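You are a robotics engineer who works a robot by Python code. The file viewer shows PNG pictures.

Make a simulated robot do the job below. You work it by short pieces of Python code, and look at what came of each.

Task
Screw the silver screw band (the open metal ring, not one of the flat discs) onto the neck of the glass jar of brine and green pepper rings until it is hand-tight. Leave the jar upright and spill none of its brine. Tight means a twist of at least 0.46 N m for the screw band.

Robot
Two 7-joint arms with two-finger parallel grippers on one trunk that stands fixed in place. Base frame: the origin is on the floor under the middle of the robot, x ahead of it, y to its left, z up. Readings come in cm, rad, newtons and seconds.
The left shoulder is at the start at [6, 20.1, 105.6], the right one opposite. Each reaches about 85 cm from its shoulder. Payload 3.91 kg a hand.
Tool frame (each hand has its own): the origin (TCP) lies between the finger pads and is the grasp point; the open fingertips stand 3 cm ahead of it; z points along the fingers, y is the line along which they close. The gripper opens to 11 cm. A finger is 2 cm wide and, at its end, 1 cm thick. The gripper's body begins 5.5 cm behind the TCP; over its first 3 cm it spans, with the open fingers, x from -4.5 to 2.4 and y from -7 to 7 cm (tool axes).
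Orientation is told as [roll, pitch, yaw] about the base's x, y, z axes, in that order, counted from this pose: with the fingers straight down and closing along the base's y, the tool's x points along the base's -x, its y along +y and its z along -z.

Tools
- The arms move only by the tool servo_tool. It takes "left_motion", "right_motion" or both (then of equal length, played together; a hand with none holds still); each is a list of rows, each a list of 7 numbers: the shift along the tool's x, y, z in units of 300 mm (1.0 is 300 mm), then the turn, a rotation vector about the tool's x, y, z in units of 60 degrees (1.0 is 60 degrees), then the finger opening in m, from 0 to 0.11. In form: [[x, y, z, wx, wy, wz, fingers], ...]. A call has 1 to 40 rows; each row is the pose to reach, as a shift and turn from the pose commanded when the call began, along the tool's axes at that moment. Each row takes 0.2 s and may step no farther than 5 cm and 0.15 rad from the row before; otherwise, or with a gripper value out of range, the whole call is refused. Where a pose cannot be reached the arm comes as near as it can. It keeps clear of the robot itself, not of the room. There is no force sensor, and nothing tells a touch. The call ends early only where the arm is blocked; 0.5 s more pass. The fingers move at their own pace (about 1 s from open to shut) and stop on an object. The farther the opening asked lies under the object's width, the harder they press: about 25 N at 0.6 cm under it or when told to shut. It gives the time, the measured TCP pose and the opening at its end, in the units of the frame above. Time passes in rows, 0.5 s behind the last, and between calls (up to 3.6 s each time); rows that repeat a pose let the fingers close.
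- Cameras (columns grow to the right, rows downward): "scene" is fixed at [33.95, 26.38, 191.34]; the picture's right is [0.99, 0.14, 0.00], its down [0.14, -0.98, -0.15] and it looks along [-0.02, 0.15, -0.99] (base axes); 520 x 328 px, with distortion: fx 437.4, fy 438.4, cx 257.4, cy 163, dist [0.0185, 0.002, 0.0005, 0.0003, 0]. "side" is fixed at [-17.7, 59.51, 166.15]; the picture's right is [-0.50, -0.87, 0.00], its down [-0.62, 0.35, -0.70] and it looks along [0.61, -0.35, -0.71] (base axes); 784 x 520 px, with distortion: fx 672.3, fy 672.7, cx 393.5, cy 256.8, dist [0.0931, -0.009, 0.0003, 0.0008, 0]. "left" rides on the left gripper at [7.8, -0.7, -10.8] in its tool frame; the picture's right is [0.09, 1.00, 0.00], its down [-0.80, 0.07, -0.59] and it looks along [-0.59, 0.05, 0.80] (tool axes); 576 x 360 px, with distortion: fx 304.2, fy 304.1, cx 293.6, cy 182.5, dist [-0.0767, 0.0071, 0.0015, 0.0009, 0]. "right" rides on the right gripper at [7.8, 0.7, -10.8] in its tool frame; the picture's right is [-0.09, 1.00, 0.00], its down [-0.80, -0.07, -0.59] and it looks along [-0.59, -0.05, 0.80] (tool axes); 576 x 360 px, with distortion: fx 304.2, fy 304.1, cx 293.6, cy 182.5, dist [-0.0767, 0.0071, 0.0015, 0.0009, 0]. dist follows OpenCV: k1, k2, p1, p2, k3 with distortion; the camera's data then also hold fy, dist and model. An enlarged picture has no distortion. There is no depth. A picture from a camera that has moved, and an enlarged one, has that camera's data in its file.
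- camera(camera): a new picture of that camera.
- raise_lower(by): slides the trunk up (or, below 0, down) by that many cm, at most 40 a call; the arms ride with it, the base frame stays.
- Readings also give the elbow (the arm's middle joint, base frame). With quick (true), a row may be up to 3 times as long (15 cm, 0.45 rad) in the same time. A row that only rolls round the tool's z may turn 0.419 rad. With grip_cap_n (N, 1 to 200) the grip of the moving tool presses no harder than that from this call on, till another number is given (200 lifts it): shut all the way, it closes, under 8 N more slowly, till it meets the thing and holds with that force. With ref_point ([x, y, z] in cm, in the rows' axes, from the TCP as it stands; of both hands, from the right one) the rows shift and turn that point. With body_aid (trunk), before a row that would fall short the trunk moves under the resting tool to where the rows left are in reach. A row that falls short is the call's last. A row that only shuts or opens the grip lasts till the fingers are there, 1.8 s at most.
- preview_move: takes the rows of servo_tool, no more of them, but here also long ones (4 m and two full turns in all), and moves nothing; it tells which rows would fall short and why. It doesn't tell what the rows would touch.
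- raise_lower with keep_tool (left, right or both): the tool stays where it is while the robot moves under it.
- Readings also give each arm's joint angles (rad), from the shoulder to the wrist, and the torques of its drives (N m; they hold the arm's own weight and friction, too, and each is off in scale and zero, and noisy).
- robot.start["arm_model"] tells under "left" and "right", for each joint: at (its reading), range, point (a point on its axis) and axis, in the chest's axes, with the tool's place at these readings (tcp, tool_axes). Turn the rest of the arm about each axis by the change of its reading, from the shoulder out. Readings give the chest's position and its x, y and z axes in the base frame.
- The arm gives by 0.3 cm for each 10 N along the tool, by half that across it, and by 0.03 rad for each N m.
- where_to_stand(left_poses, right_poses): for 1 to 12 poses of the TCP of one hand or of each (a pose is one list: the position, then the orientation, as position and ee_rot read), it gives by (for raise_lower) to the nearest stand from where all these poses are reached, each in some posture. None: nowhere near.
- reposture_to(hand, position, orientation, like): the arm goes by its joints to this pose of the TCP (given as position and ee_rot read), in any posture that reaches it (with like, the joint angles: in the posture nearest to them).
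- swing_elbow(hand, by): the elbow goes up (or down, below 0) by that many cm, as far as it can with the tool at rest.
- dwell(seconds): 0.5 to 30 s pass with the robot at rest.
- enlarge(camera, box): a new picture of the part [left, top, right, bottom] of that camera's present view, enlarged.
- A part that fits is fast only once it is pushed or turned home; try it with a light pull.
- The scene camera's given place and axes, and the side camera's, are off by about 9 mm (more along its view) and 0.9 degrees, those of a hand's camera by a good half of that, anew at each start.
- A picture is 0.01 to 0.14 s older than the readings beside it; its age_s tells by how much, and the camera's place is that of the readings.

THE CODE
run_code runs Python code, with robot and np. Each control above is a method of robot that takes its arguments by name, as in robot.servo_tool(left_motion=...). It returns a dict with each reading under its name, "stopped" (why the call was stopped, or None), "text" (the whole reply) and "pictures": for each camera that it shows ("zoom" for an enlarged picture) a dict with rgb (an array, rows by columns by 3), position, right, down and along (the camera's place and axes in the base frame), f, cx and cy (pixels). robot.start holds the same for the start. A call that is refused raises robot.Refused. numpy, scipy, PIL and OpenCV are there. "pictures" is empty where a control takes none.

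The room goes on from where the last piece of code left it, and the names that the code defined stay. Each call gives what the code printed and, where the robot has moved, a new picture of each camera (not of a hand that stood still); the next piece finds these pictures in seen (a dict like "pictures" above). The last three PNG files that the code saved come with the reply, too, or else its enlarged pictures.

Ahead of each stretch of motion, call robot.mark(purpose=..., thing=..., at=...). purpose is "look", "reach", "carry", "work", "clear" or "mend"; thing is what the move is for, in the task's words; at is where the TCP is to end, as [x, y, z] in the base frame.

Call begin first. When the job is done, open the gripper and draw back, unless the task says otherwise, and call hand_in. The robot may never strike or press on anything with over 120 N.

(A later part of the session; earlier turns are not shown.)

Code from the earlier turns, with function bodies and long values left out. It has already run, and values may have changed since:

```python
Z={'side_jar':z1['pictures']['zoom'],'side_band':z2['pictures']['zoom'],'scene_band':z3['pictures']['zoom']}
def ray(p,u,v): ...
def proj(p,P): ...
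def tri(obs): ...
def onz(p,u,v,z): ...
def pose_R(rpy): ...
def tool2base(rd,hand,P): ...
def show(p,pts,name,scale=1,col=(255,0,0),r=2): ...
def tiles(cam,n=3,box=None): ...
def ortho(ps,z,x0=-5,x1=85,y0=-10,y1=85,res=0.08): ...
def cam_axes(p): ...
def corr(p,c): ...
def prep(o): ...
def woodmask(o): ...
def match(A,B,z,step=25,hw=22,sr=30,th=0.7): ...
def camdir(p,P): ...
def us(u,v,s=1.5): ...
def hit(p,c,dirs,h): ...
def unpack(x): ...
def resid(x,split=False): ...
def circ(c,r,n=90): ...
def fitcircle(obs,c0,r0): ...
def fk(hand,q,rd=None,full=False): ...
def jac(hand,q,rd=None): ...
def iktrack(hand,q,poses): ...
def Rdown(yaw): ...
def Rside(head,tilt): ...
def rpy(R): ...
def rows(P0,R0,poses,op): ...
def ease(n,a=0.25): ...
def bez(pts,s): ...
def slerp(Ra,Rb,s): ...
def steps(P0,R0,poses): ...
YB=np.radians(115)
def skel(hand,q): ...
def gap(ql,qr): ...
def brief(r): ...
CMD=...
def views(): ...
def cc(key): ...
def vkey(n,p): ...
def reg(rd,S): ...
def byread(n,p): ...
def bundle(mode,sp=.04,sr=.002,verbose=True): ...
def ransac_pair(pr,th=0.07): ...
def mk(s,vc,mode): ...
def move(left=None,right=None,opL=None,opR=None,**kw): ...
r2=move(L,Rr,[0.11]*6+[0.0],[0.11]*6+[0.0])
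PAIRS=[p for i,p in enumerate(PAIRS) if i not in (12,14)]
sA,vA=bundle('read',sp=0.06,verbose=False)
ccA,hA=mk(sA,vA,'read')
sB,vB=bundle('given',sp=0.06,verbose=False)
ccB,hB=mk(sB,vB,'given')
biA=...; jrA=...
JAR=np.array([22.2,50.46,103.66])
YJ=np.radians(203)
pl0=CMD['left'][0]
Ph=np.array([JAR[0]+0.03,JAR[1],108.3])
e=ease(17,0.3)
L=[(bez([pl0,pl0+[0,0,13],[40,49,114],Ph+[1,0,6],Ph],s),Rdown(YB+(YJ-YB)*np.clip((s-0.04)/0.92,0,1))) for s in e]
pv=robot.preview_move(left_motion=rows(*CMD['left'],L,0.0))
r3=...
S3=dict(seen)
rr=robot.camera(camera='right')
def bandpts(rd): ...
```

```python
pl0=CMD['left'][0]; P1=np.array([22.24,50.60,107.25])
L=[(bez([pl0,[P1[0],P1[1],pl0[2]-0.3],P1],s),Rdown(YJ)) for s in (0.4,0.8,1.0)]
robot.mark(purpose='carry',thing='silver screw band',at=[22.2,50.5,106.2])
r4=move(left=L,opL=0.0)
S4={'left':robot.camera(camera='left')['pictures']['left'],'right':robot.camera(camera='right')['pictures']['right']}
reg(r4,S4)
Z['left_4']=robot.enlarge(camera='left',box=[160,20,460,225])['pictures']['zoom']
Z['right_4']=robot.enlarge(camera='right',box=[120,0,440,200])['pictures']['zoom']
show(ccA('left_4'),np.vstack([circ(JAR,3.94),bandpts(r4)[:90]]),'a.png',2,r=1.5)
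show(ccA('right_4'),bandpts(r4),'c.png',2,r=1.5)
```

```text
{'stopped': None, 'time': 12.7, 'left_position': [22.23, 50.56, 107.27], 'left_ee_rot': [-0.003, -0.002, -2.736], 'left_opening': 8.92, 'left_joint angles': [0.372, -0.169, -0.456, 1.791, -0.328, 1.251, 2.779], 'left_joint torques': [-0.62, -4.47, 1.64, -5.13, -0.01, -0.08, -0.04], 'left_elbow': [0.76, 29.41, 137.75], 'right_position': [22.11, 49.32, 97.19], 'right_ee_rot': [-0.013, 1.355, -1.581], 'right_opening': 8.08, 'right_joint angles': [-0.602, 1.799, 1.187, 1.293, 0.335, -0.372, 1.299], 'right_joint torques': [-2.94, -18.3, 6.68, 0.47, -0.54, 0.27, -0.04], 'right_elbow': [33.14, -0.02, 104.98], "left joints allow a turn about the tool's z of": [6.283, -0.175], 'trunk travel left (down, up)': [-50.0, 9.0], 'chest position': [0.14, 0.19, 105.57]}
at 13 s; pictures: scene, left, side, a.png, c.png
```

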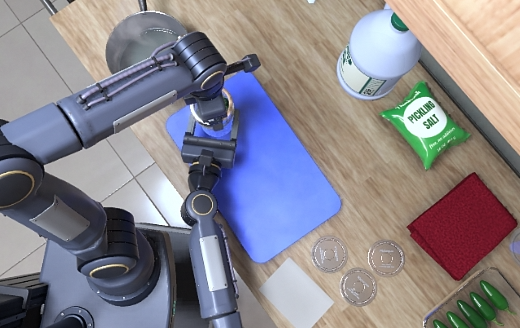

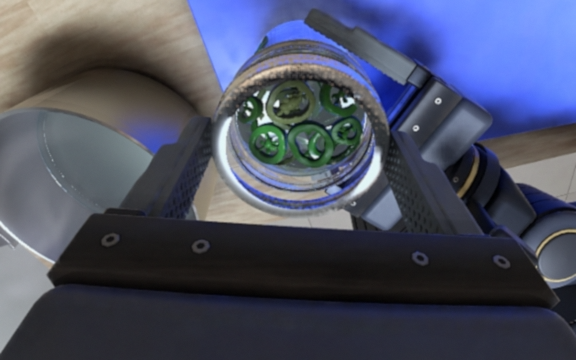

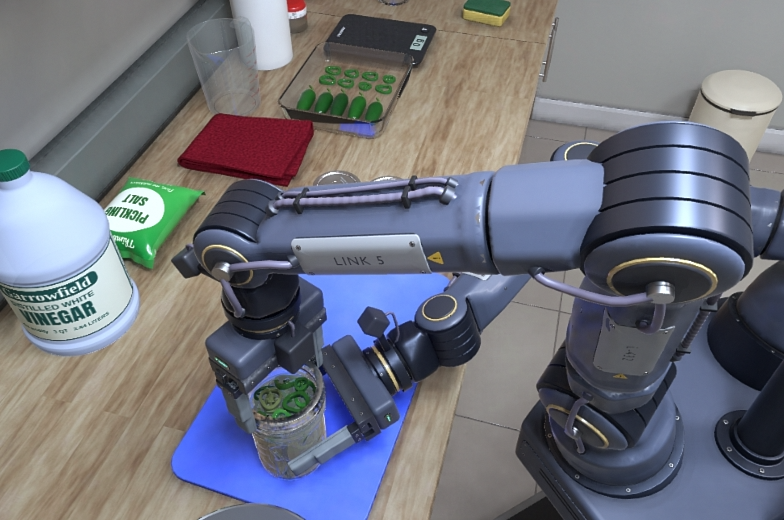

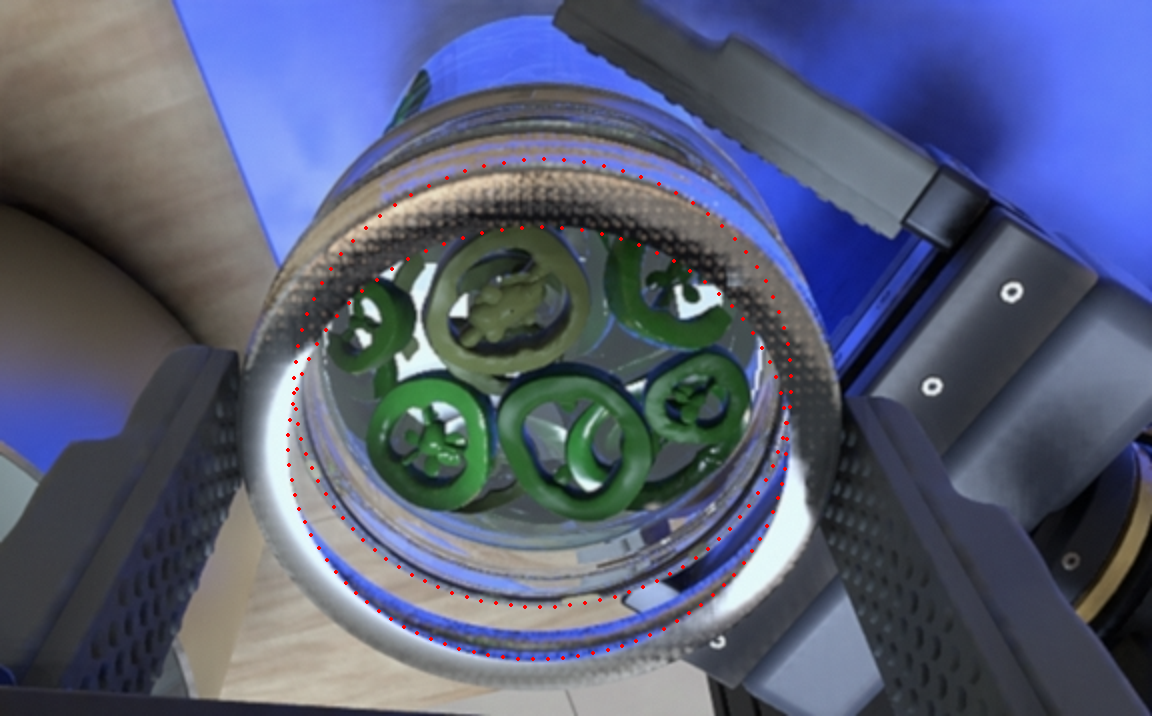

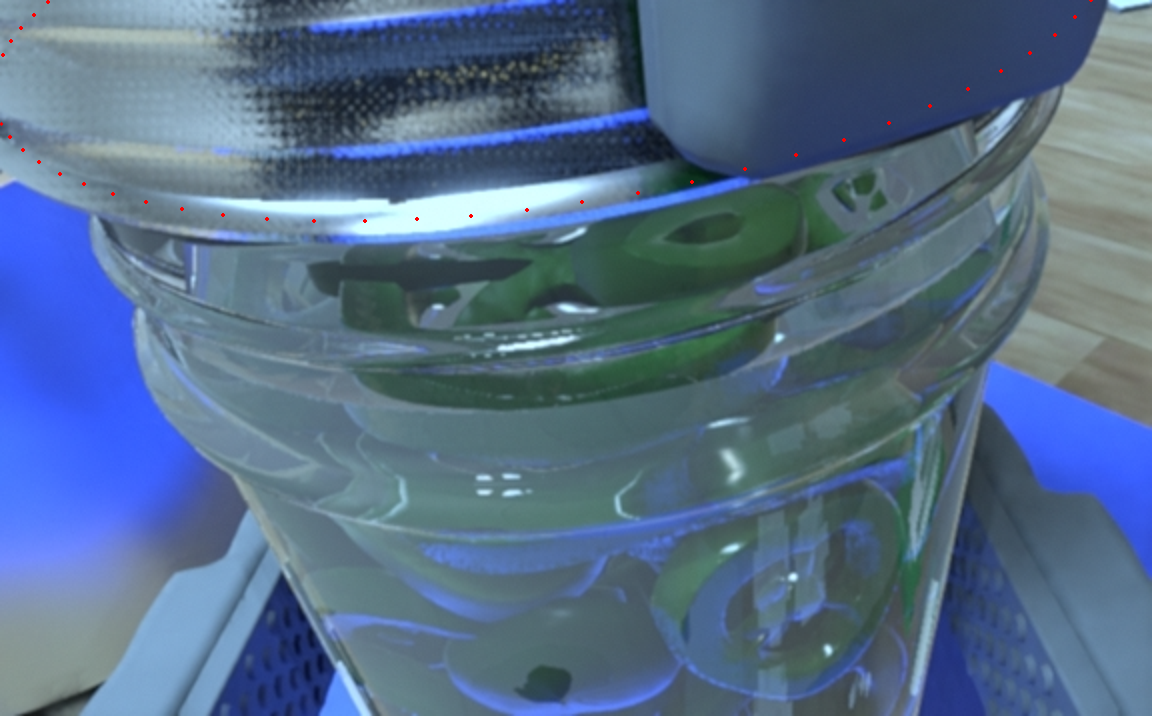

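```python
pl0=CMD['left'][0]; P2=np.array([22.26,50.53,106.05])
L=[(bez([pl0,[P2[0],P2[1],pl0[2]-0.2],P2],s),Rdown(YJ)) for s in (0.4,0.7,0.9,1.0)]
r5=move(left=L,opL=0.0)
def look(rd,tag,side=False):
    S={'left':robot.camera(camera='left')['pictures']['left'],'right':robot.camera(camera='right')['pictures']['right']}
    reg(rd,S)
    Z['left_'+tag]=robot.enlarge(camera='left',box=[160,20,460,225])['pictures']['zoom']
    Z['right_'+tag]=robot.enlarge(camera='right',box=[90,0,470,230])['pictures']['zoom']
    Z['side_'+tag]=robot.enlarge(camera='side',box=[215,335,365,465])['pictures']['zoom']
    show(ccA('left_'+tag),bandpts(rd)[:90],'a.png',1.5,r=1.2)
    show(ccA('right_'+tag),bandpts(rd),'b.png',2,r=1.5)
    if side: show(ccA('side_'+tag),None,'c.png',1.5)
look(r5,'5',True)
```

```text
{'stopped': None, 'time': 13.7, 'left_position': [22.08, 50.37, 106.27], 'left_ee_rot': [-0.002, 0.003, -2.74], 'left_opening': 8.92, 'left_joint angles': [0.377, -0.159, -0.464, 1.817, -0.323, 1.211, 2.773], 'left_joint torques': [-0.39, -4.62, 1.45, -3.36, -0.24, 0.46, 0.0], 'left_elbow': [0.97, 29.72, 137.6], 'right_position': [22.06, 49.32, 97.19], 'right_ee_rot': [-0.014, 1.355, -1.581], 'right_opening': 8.08, 'right_joint angles': [-0.604, 1.799, 1.185, 1.295, 0.337, -0.372, 1.299], 'right_joint torques': [-2.58, -18.4, 6.86, -0.95, -0.52, 0.18, -0.09], 'right_elbow': [33.14, -0.02, 104.98], "left joints allow a turn about the tool's z of": [6.283, -0.175], 'trunk travel left (down, up)': [-50.0, 9.0], 'chest position': [0.14, 0.19, 105.58]}
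at 14 s; pictures: scene, left, side, a.png, b.png, c.png
```

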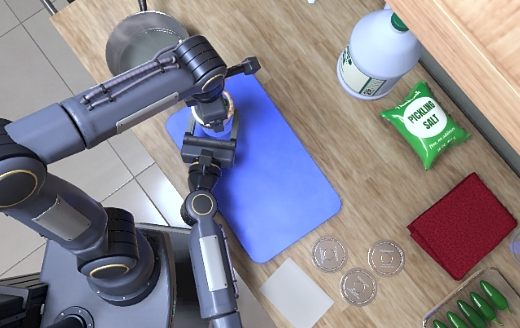

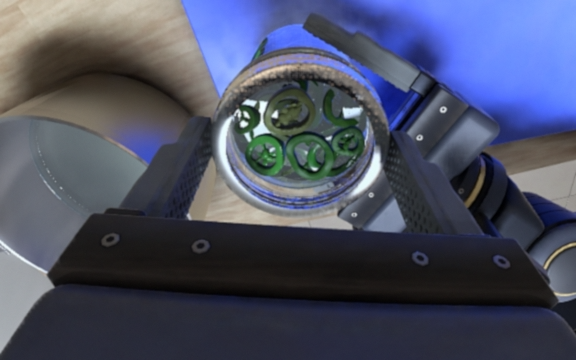

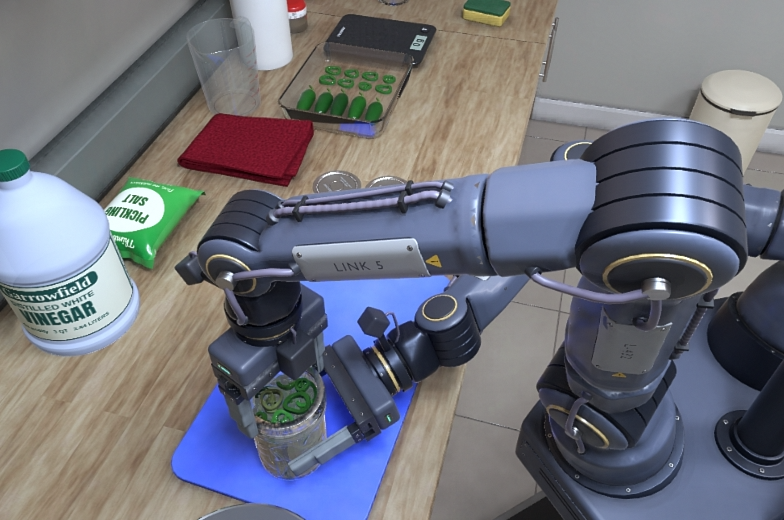

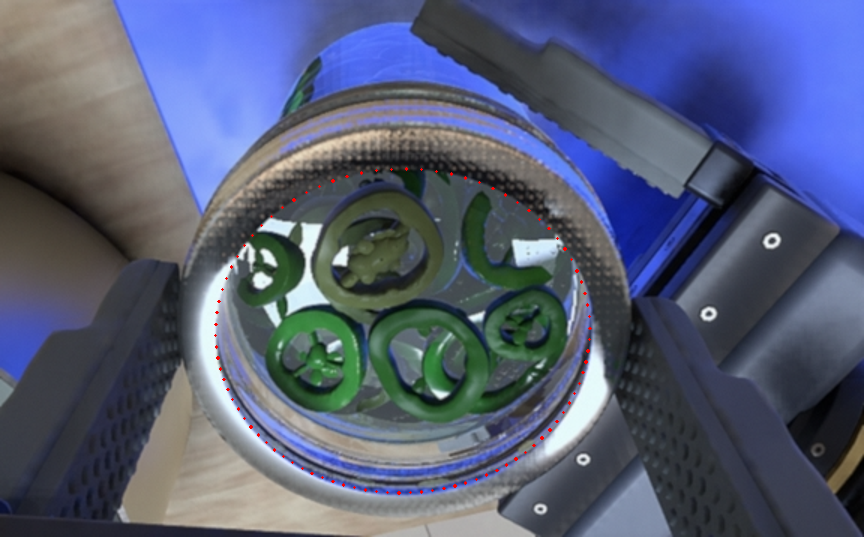

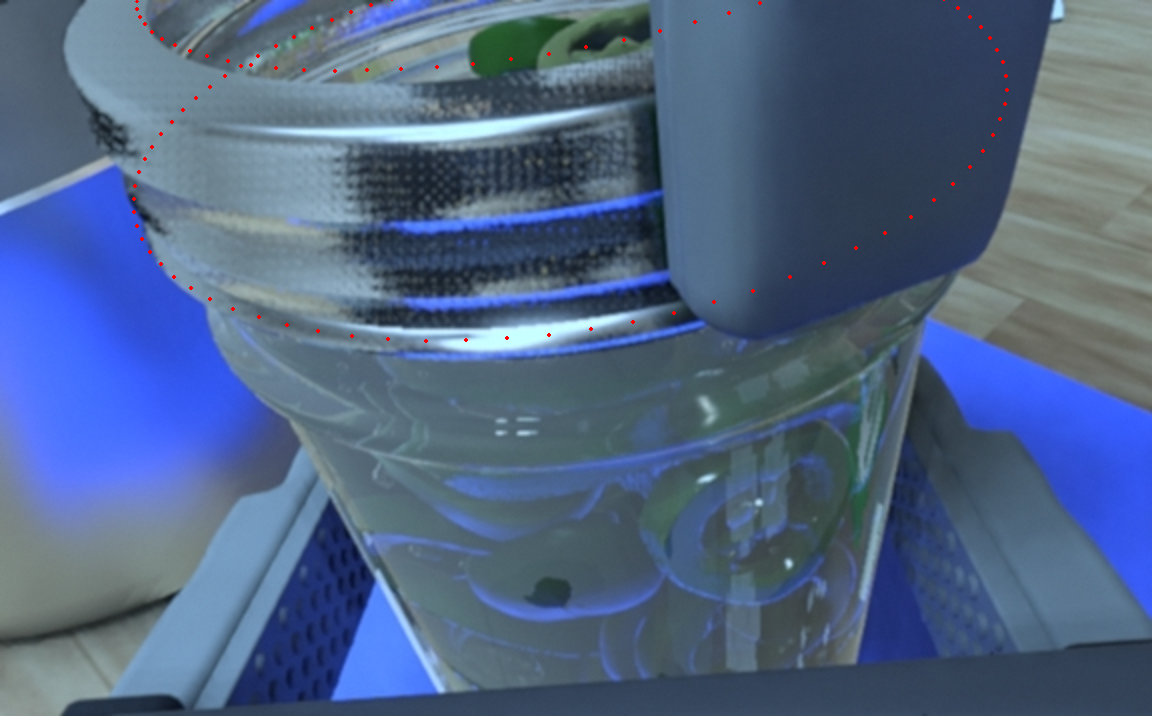

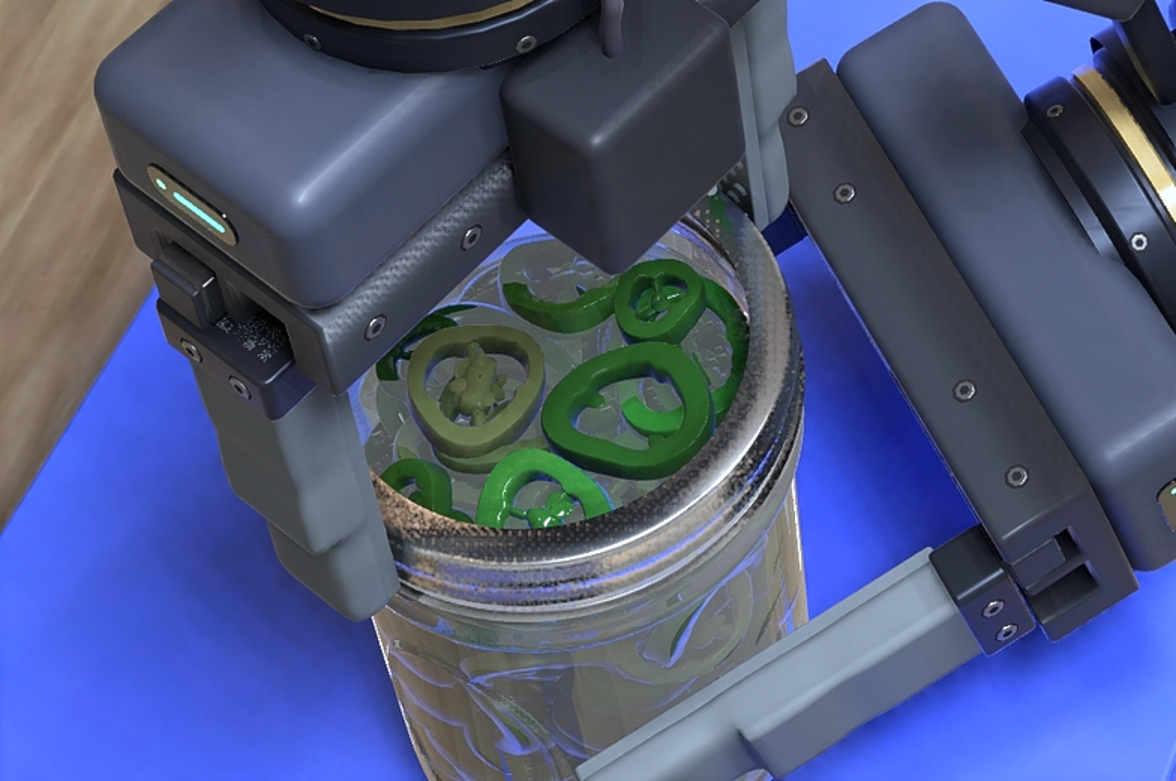

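```python
yaw=YJ
def screw(dang,dz,xy=None,n=None,op=0.0,**kw):
    global yaw
    p0=CMD['left'][0].copy(); p1=p0+[0,0,dz]
    if xy is not None: p1[:2]=xy
    n=n or int(np.ceil(abs(dang)/0.135))+1
    e=ease(n,min(0.5,1.2/n))
    L=[(np.r_[p0[:2]+(p1[:2]-p0[:2])*min(1,(i+1)/3),p0[2]+dz*s],Rdown(yaw-dang*s)) for i,s in enumerate(e)]
    assert steps(*CMD['left'],L)[1]<0.15
    r=move(left=L,opL=op,**kw); yaw-=dang
    print('cmd',CMD['left'][0],'yaw',yaw,'lag',(r['left_ee_rot'][2]-yaw+np.pi)%(2*np.pi)-np.pi,'turned deg',np.degrees(YJ-yaw))
    return r
robot.mark(purpose='work',thing='silver screw band',at=[22.15,50.42,105.9])
r6=screw(np.radians(150),-0.20,xy=[22.16,50.43],grip_cap_n=15)
look(r6,'6',True)
```

```text
{'stopped': None, 'time': 18.2, 'left_position': [22.13, 50.26, 105.9], 'left_ee_rot': [0.0, -0.002, 0.932], 'left_opening': 8.91, 'left_joint angles': [0.101, -0.19, -0.689, 1.826, -0.387, 1.223, 0.222], 'left_joint torques': [-0.93, -2.26, 1.64, -4.05, -0.21, -0.02, -0.11], 'left_elbow': [-0.38, 30.94, 136.75], 'right_position': [22.07, 49.3, 97.18], 'right_ee_rot': [-0.028, 1.354, -1.6], 'right_opening': 8.08, 'right_joint angles': [-0.604, 1.799, 1.187, 1.295, 0.337, -0.38, 1.3], 'right_joint torques': [-2.96, -18.55, 6.94, -0.29, -0.62, 0.33, -0.14], 'right_elbow': [33.14, -0.02, 104.98], "left joints allow a turn about the tool's z of": [3.84, -2.793], 'trunk travel left (down, up)': [-50.0, 9.0], 'chest position': [0.12, 0.17, 105.57]}
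cmd [ 22.16  50.43 105.85] yaw 0.9250245035569944 lag 0.006975496443005547 turned deg 150.0
at 18 s; pictures: scene, left, side, a.png, b.png, c.png
```

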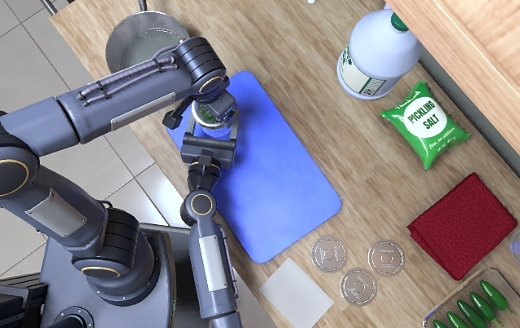

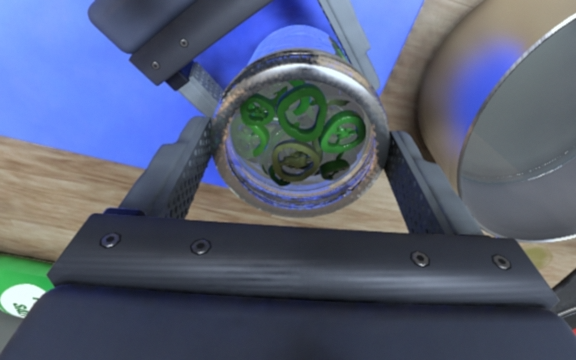

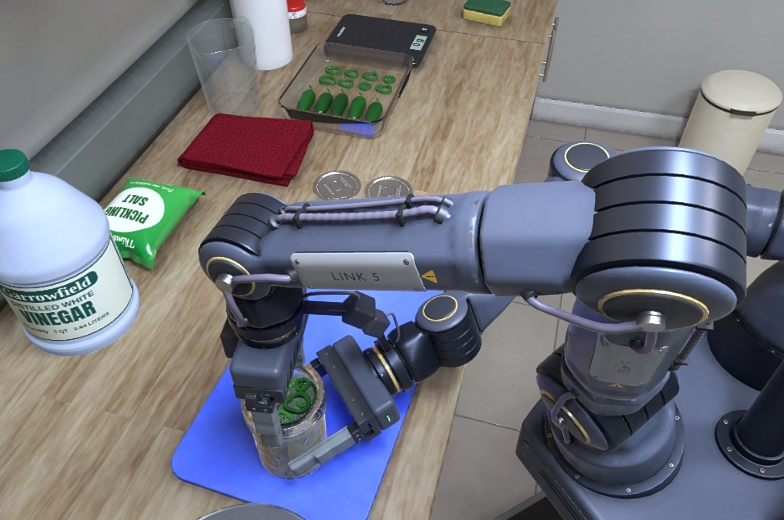

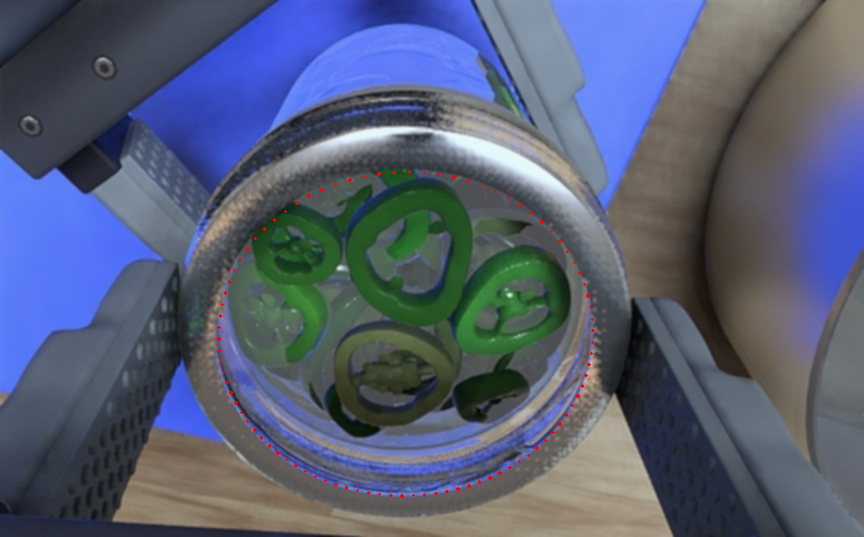

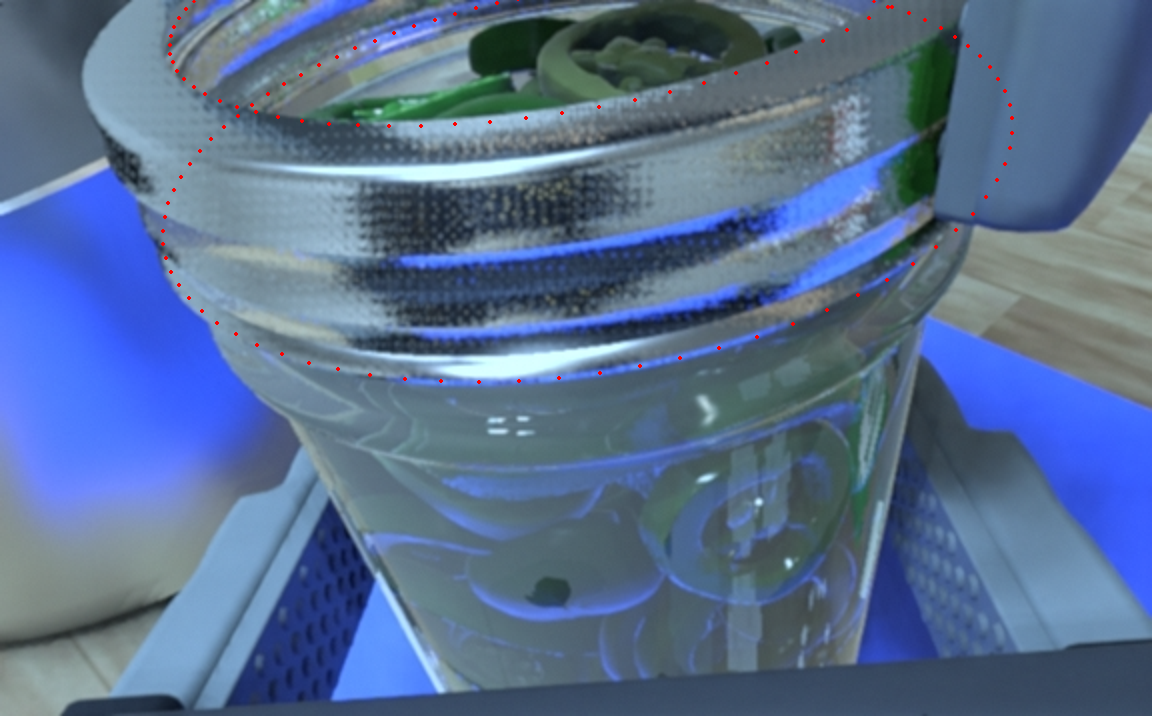

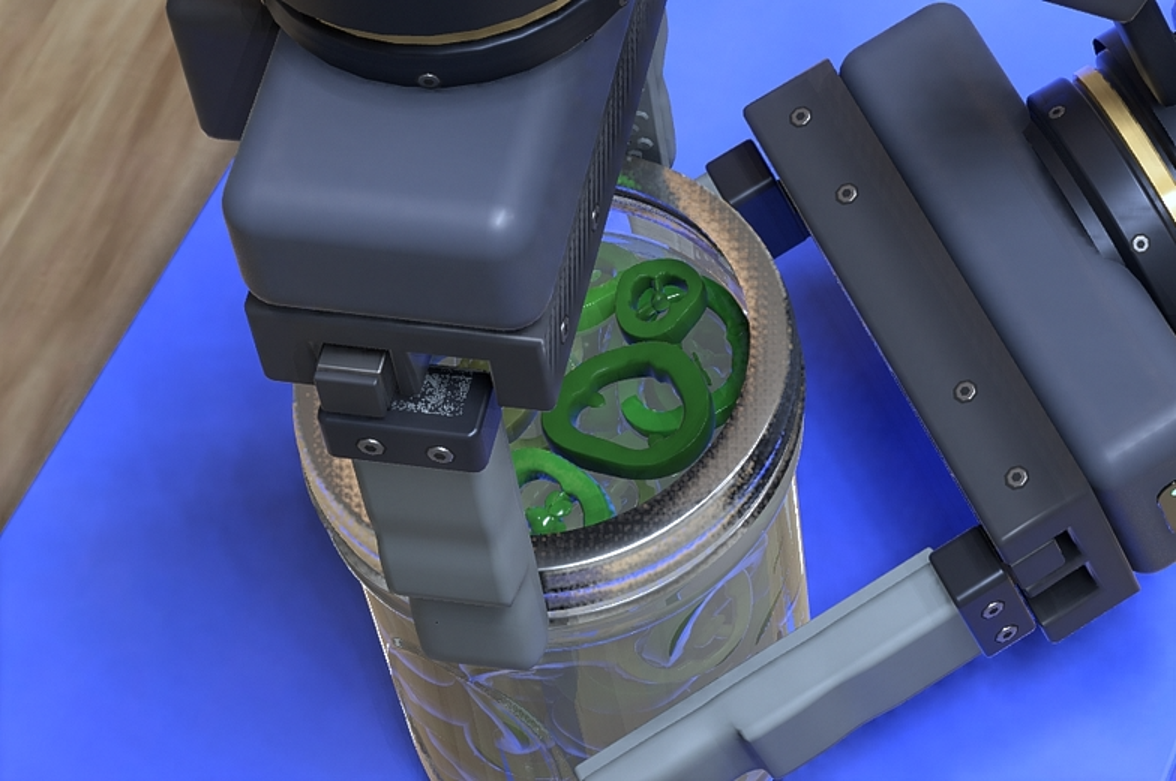

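```python
r7=screw(np.radians(100),-0.20,xy=[22.13,50.36])
look(r7,'7')
```

```text
{'stopped': None, 'time': 21.3, 'left_position': [21.94, 50.39, 105.69], 'left_ee_rot': [0.005, -0.001, -0.809], 'left_opening': 8.91, 'left_joint angles': [-0.204, -0.267, -0.902, 1.829, -0.497, 1.265, -1.414], 'left_joint torques': [-0.96, 1.6, 2.32, -2.79, 0.19, 0.87, -0.4], 'left_elbow': [-2.79, 32.95, 135.69], 'right_position': [22.06, 49.16, 97.22], 'right_ee_rot': [-0.01, 1.357, -1.586], 'right_opening': 8.08, 'right_joint angles': [-0.6, 1.805, 1.194, 1.302, 0.325, -0.391, 1.302], 'right_joint torques': [-3.51, -18.93, 7.12, -0.86, -0.7, 0.33, -0.09], 'right_elbow': [33.02, 0.15, 104.71], "left joints allow a turn about the tool's z of": [2.094, -4.538], 'trunk travel left (down, up)': [-50.0, 9.0], 'chest position': [0.08, 0.2, 105.48]}
cmd [ 22.13  50.36 105.65] yaw -0.8203047484373351 lag 0.0113047484373352 turned deg 250.00000000000003
at 21 s; pictures: scene, left, side, a.png, b.png
```

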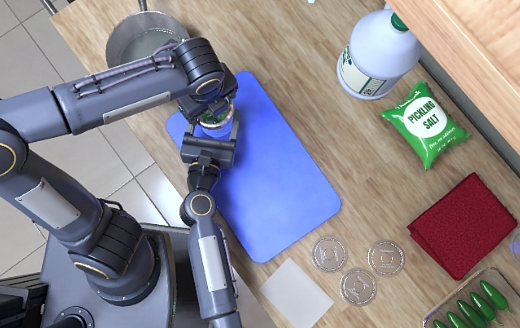

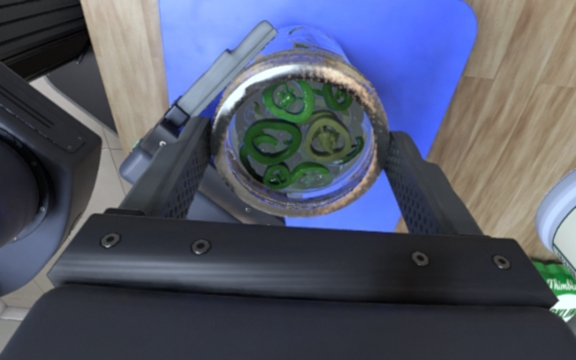

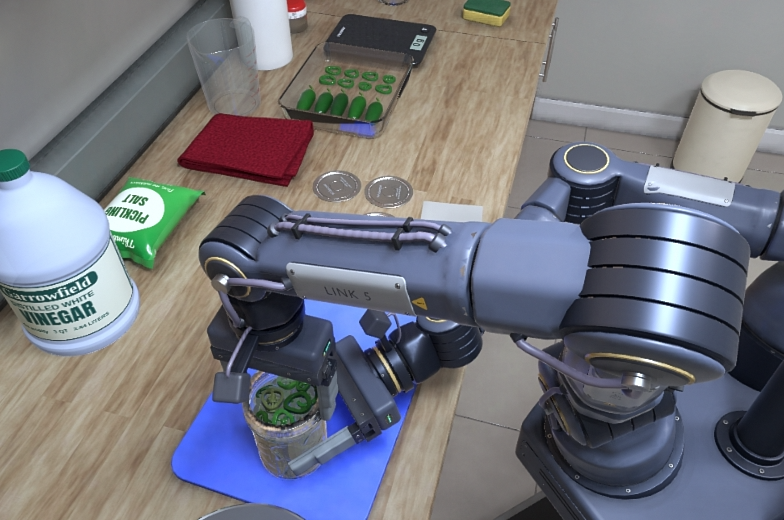

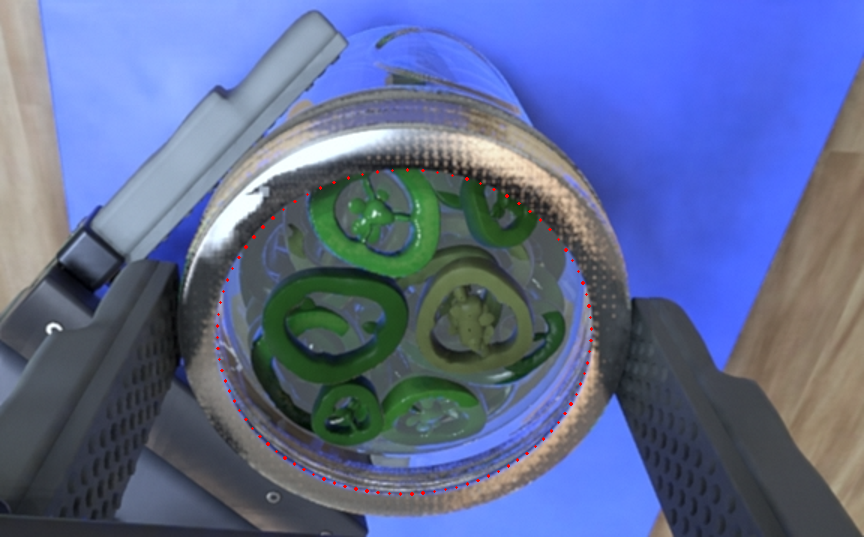

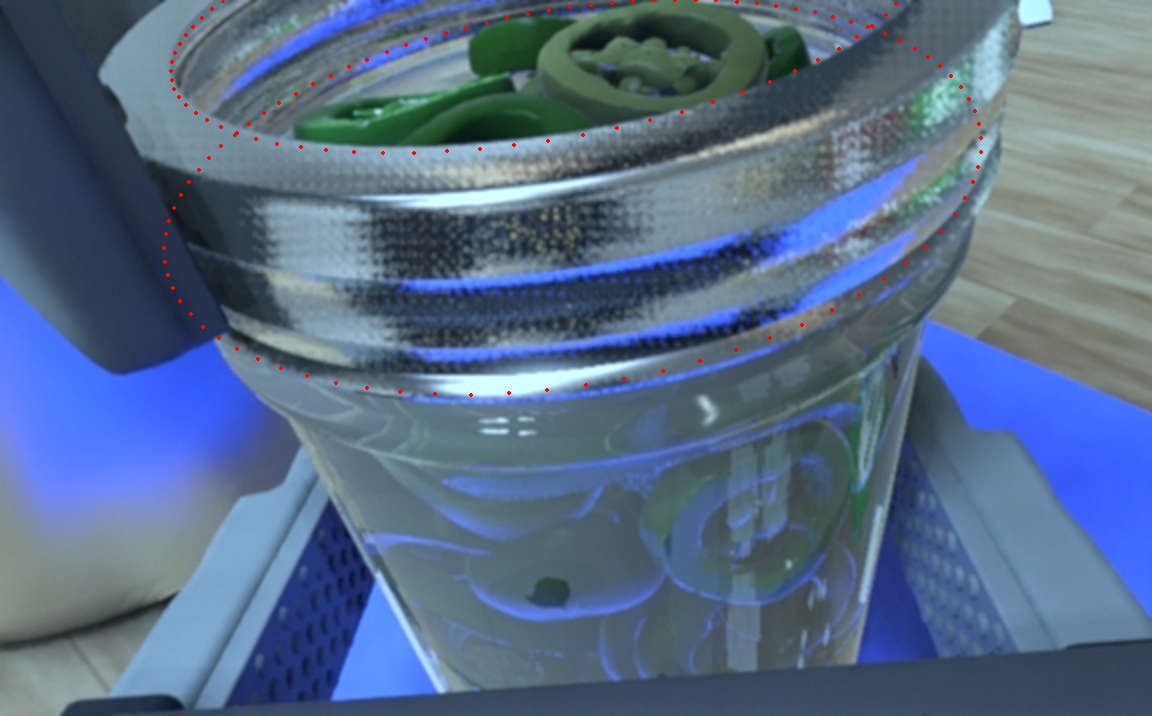

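```python
r8=screw(np.radians(15),-0.02,xy=[22.04,50.36],n=4)
look(r8,'8')
```

```text
{'stopped': None, 'time': 22.5, 'left_position': [21.91, 50.38, 105.68], 'left_ee_rot': [0.01, -0.002, -1.058], 'left_opening': 8.91, 'left_joint angles': [-0.255, -0.29, -0.932, 1.833, -0.522, 1.274, -1.642], 'left_joint torques': [-0.72, 1.42, 2.59, -1.93, -0.41, 1.08, -0.86], 'left_elbow': [-3.28, 33.74, 135.12], 'right_position': [22.04, 49.15, 97.23], 'right_ee_rot': [0.014, 1.358, -1.576], 'right_opening': 8.05, 'right_joint angles': [-0.602, 1.808, 1.199, 1.307, 0.316, -0.412, 1.304], 'right_joint torques': [-2.6, -18.54, 7.14, -0.96, -0.62, 0.43, -0.11], 'right_elbow': [33.23, 0.13, 104.45], "left joints allow a turn about the tool's z of": [1.92, -4.887], 'trunk travel left (down, up)': [-50.0, 9.0], 'chest position': [0.09, 0.19, 105.48]}
cmd [ 22.04  50.36 105.63] yaw -1.0821041362364845 lag 0.024104136236484663 turned deg 265.0
at 23 s; pictures: scene, left, side, a.png, b.png
```

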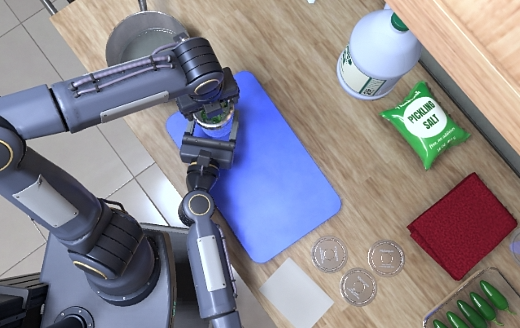

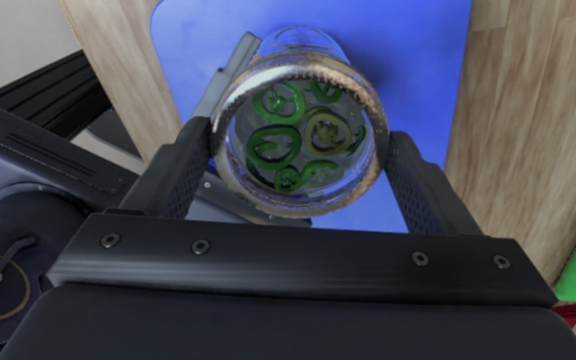

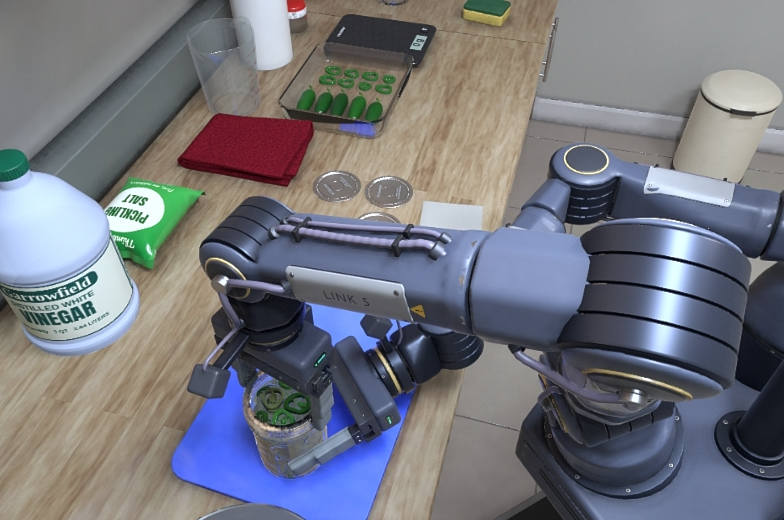

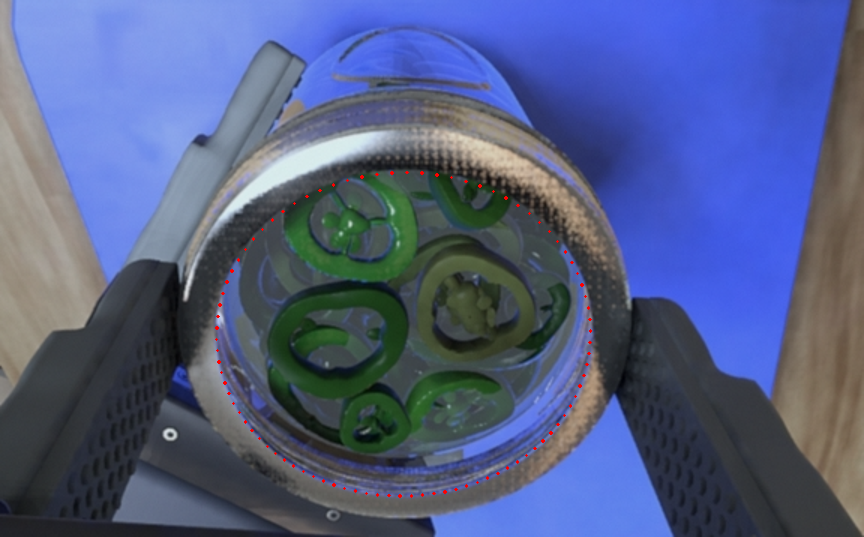

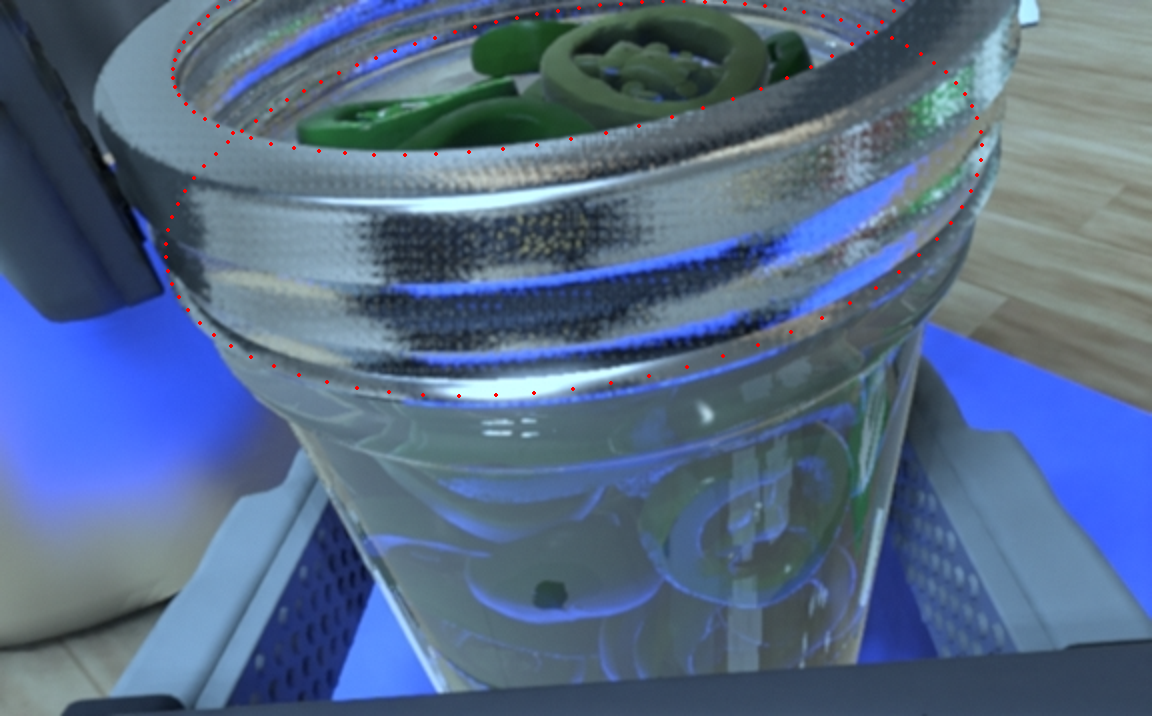

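```python
r9=screw(np.radians(4),0.0,xy=[22.0,50.36],n=2)
look(r9,'9')
```

```text
{'stopped': None, 'time': 23.5, 'left_position': [21.94, 50.4, 105.66], 'left_ee_rot': [0.008, 0.003, -1.127], 'left_opening': 8.91, 'left_joint angles': [-0.295, -0.304, -0.955, 1.833, -0.545, 1.285, -1.691], 'left_joint torques': [0.52, 2.48, 2.84, -2.14, -0.15, 1.28, -0.91], 'left_elbow': [-3.67, 34.11, 135.21], 'right_position': [22.06, 49.12, 97.22], 'right_ee_rot': [0.001, 1.358, -1.593], 'right_opening': 8.06, 'right_joint angles': [-0.602, 1.808, 1.201, 1.307, 0.314, -0.415, 1.306], 'right_joint torques': [-2.75, -19.62, 6.7, -0.88, -0.5, 0.72, -0.14], 'right_elbow': [33.23, 0.13, 104.45], "left joints allow a turn about the tool's z of": [1.745, -4.887], 'trunk travel left (down, up)': [-50.0, 9.0], 'chest position': [0.1, 0.19, 105.5]}
cmd [ 22.013  50.36  105.63 ] yaw -1.1519173063162578 lag 0.024917306316257992 turned deg 269.0
at 23 s; pictures: scene, left, side, a.png, b.png
```

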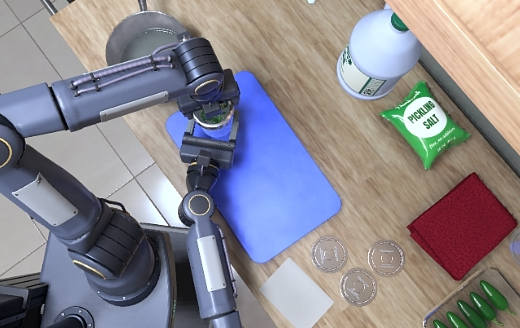

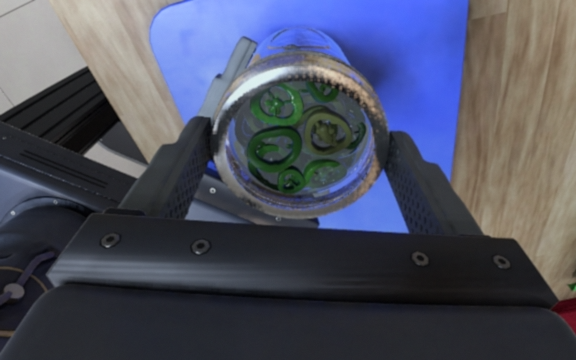

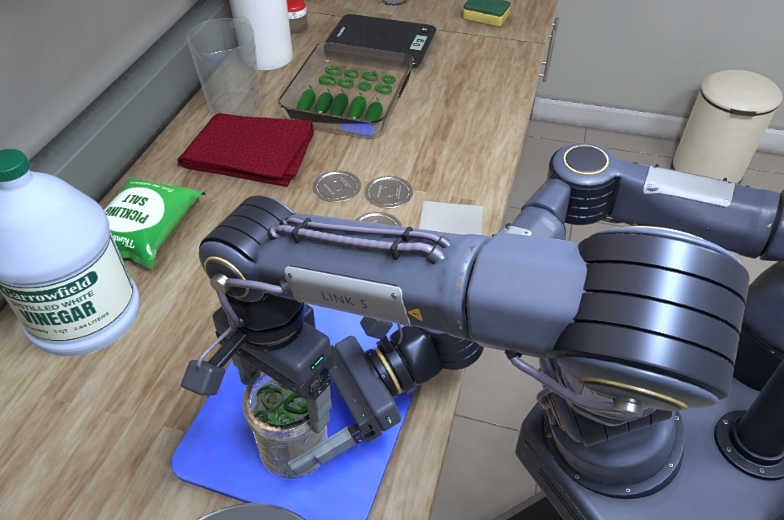

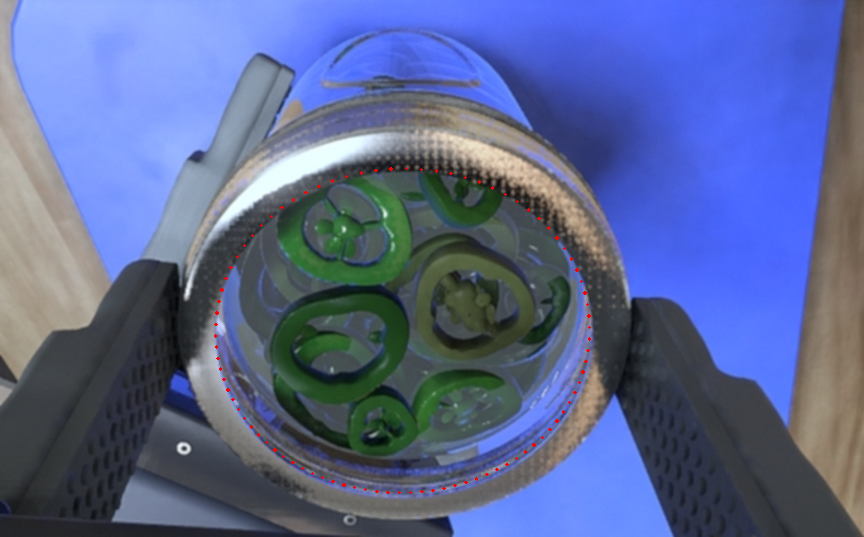

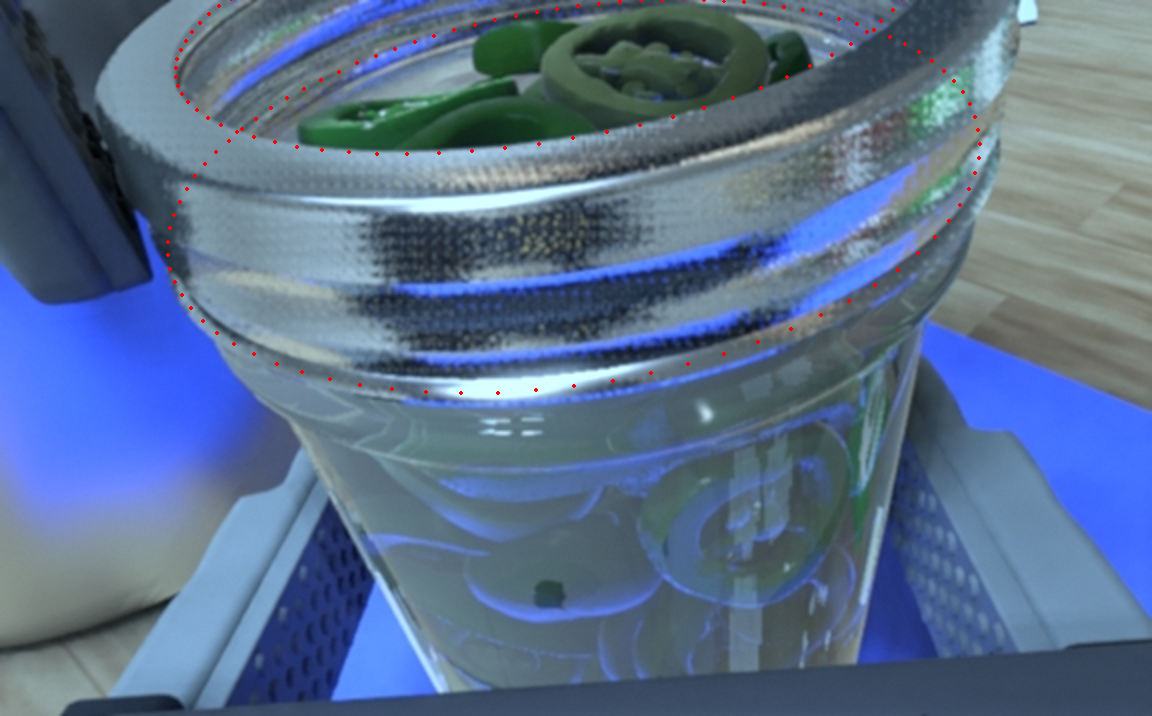

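```python
pl0,Rl=CMD['left']; pr0,Rr0=CMD['right']
PLe=np.array([27.0,48.0,119.0]); PRe=pr0-12*Rr0[:,2]+[0,0,1.0]
L=[(pl0,Rl)]*4+[(bez([pl0,pl0+[0,0,8],pl0+[0,0,11],PLe],s),Rl) for s in ease(9,0.4)]
opL=[0.095,0.102,0.108,0.11]+[0.11]*9
Rr=[(pr0,Rr0)]*7+[(bez([pr0,pr0-7*Rr0[:,2],PRe],s),Rr0) for s in ease(6,0.4)]
opR=[0.0]*3+[0.09,0.10,0.11,0.11]+[0.11]*6
print(steps(pl0,Rl,L),steps(pr0,Rr0,Rr))
pv=robot.preview_move(left_motion=rows(pl0,Rl,L,opL),right_motion=rows(pr0,Rr0,Rr,opR)); print(pv['text'])
if 'every row is in reach' in pv['text']:
    robot.mark(purpose='clear',thing='silver screw band and glass jar',at=[float(v) for v in PLe])
    r10=move(L,Rr,opL,opR)
    Z['side_10']=robot.enlarge(camera='side',box=[200,340,380,500])['pictures']['zoom']
    Z['left_10']=robot.enlarge(camera='left',box=[100,0,420,200])['pictures']['zoom']
    Z['right_10']=robot.enlarge(camera='right',box=[130,0,440,195])['pictures']['zoom']
```

```text
(np.float64(2.5678028579408507), 0.0) (np.float64(2.958690137981711), 0.0)
every row is in reach
{'stopped': None, 'time': 27.2, 'left_position': [26.82, 47.91, 119.11], 'left_ee_rot': [-0.001, -0.006, -1.153], 'left_opening': 10.76, 'left_joint angles': [-0.314, -0.213, -0.702, 1.457, -0.459, 1.693, -1.632], 'left_joint torques': [-0.98, -0.07, 2.68, -4.6, -0.11, -0.08, -0.02], 'left_elbow': [-0.65, 33.47, 135.89], 'right_position': [22.03, 37.58, 100.7], 'right_ee_rot': [-0.01, 1.356, -1.581], 'right_opening': 10.98, 'right_joint angles': [-0.316, 1.648, 1.196, 1.789, 0.349, -0.559, 1.319], 'right_joint torques': [-3.98, -14.78, 6.42, -0.39, -0.38, 0.34, -0.06], 'right_elbow': [38.14, -9.52, 106.52], "left joints allow a turn about the tool's z of": [1.745, -4.712], "right joints allow a turn about the tool's z of": [2.269, -5.585], 'trunk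 travel left (down, up)': [-50.0, 9.0], 'chest position': [0.1, 0.16, 105.5]}
at 27 s; pictures: scene, right, left, side, 153_zoom.png, 154_zoom.png, 155_zoom.png
```

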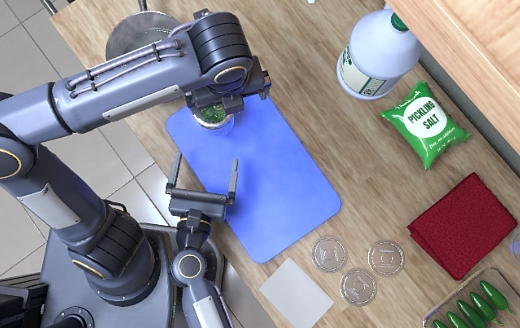

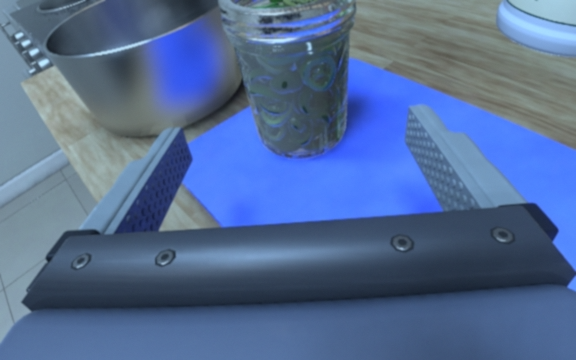

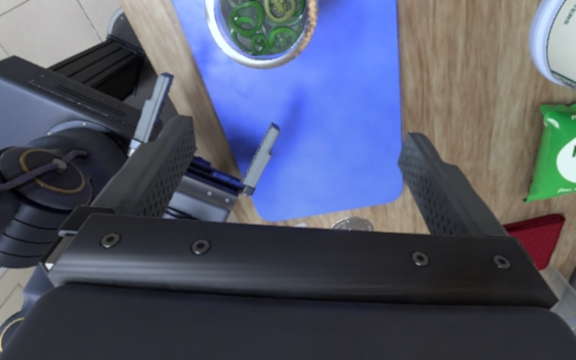

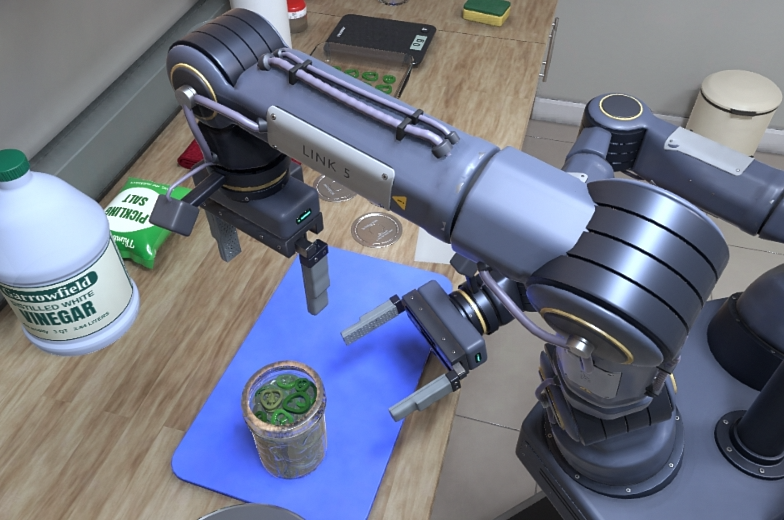

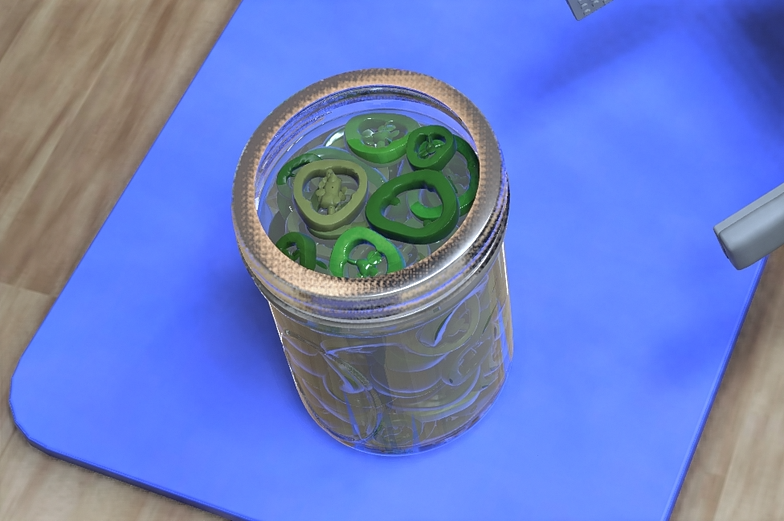

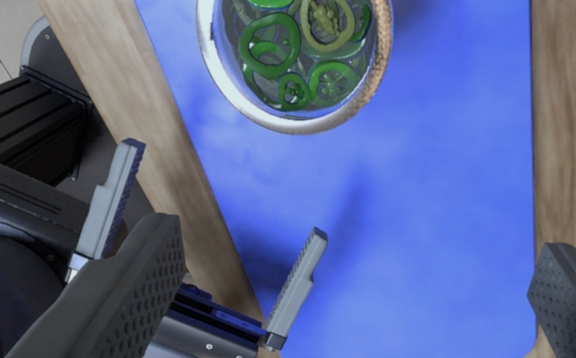

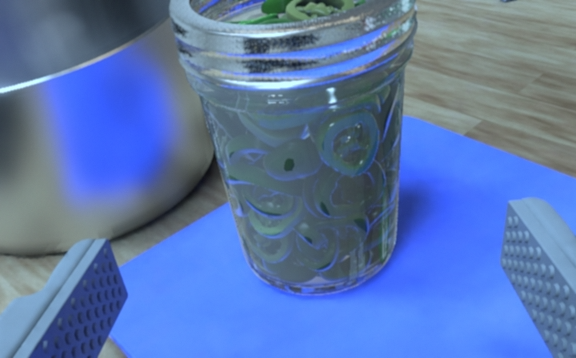

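```python
S10=dict(seen); reg(r10,S10)
top=np.array([22.1,50.4,103.86])
show(ccA('side_10'),np.vstack([circ(top,3.6)]),'a.png',2,r=1.5)
show(ccA('right_10'),np.vstack([circ(top,3.6),circ(top-[0,0,1.55],4.45)]),'b.png',2,r=1.5)
print(r10['left_joint torques'][6])
```

```text
-0.02
at 27 s; pictures: a.png, b.png
```

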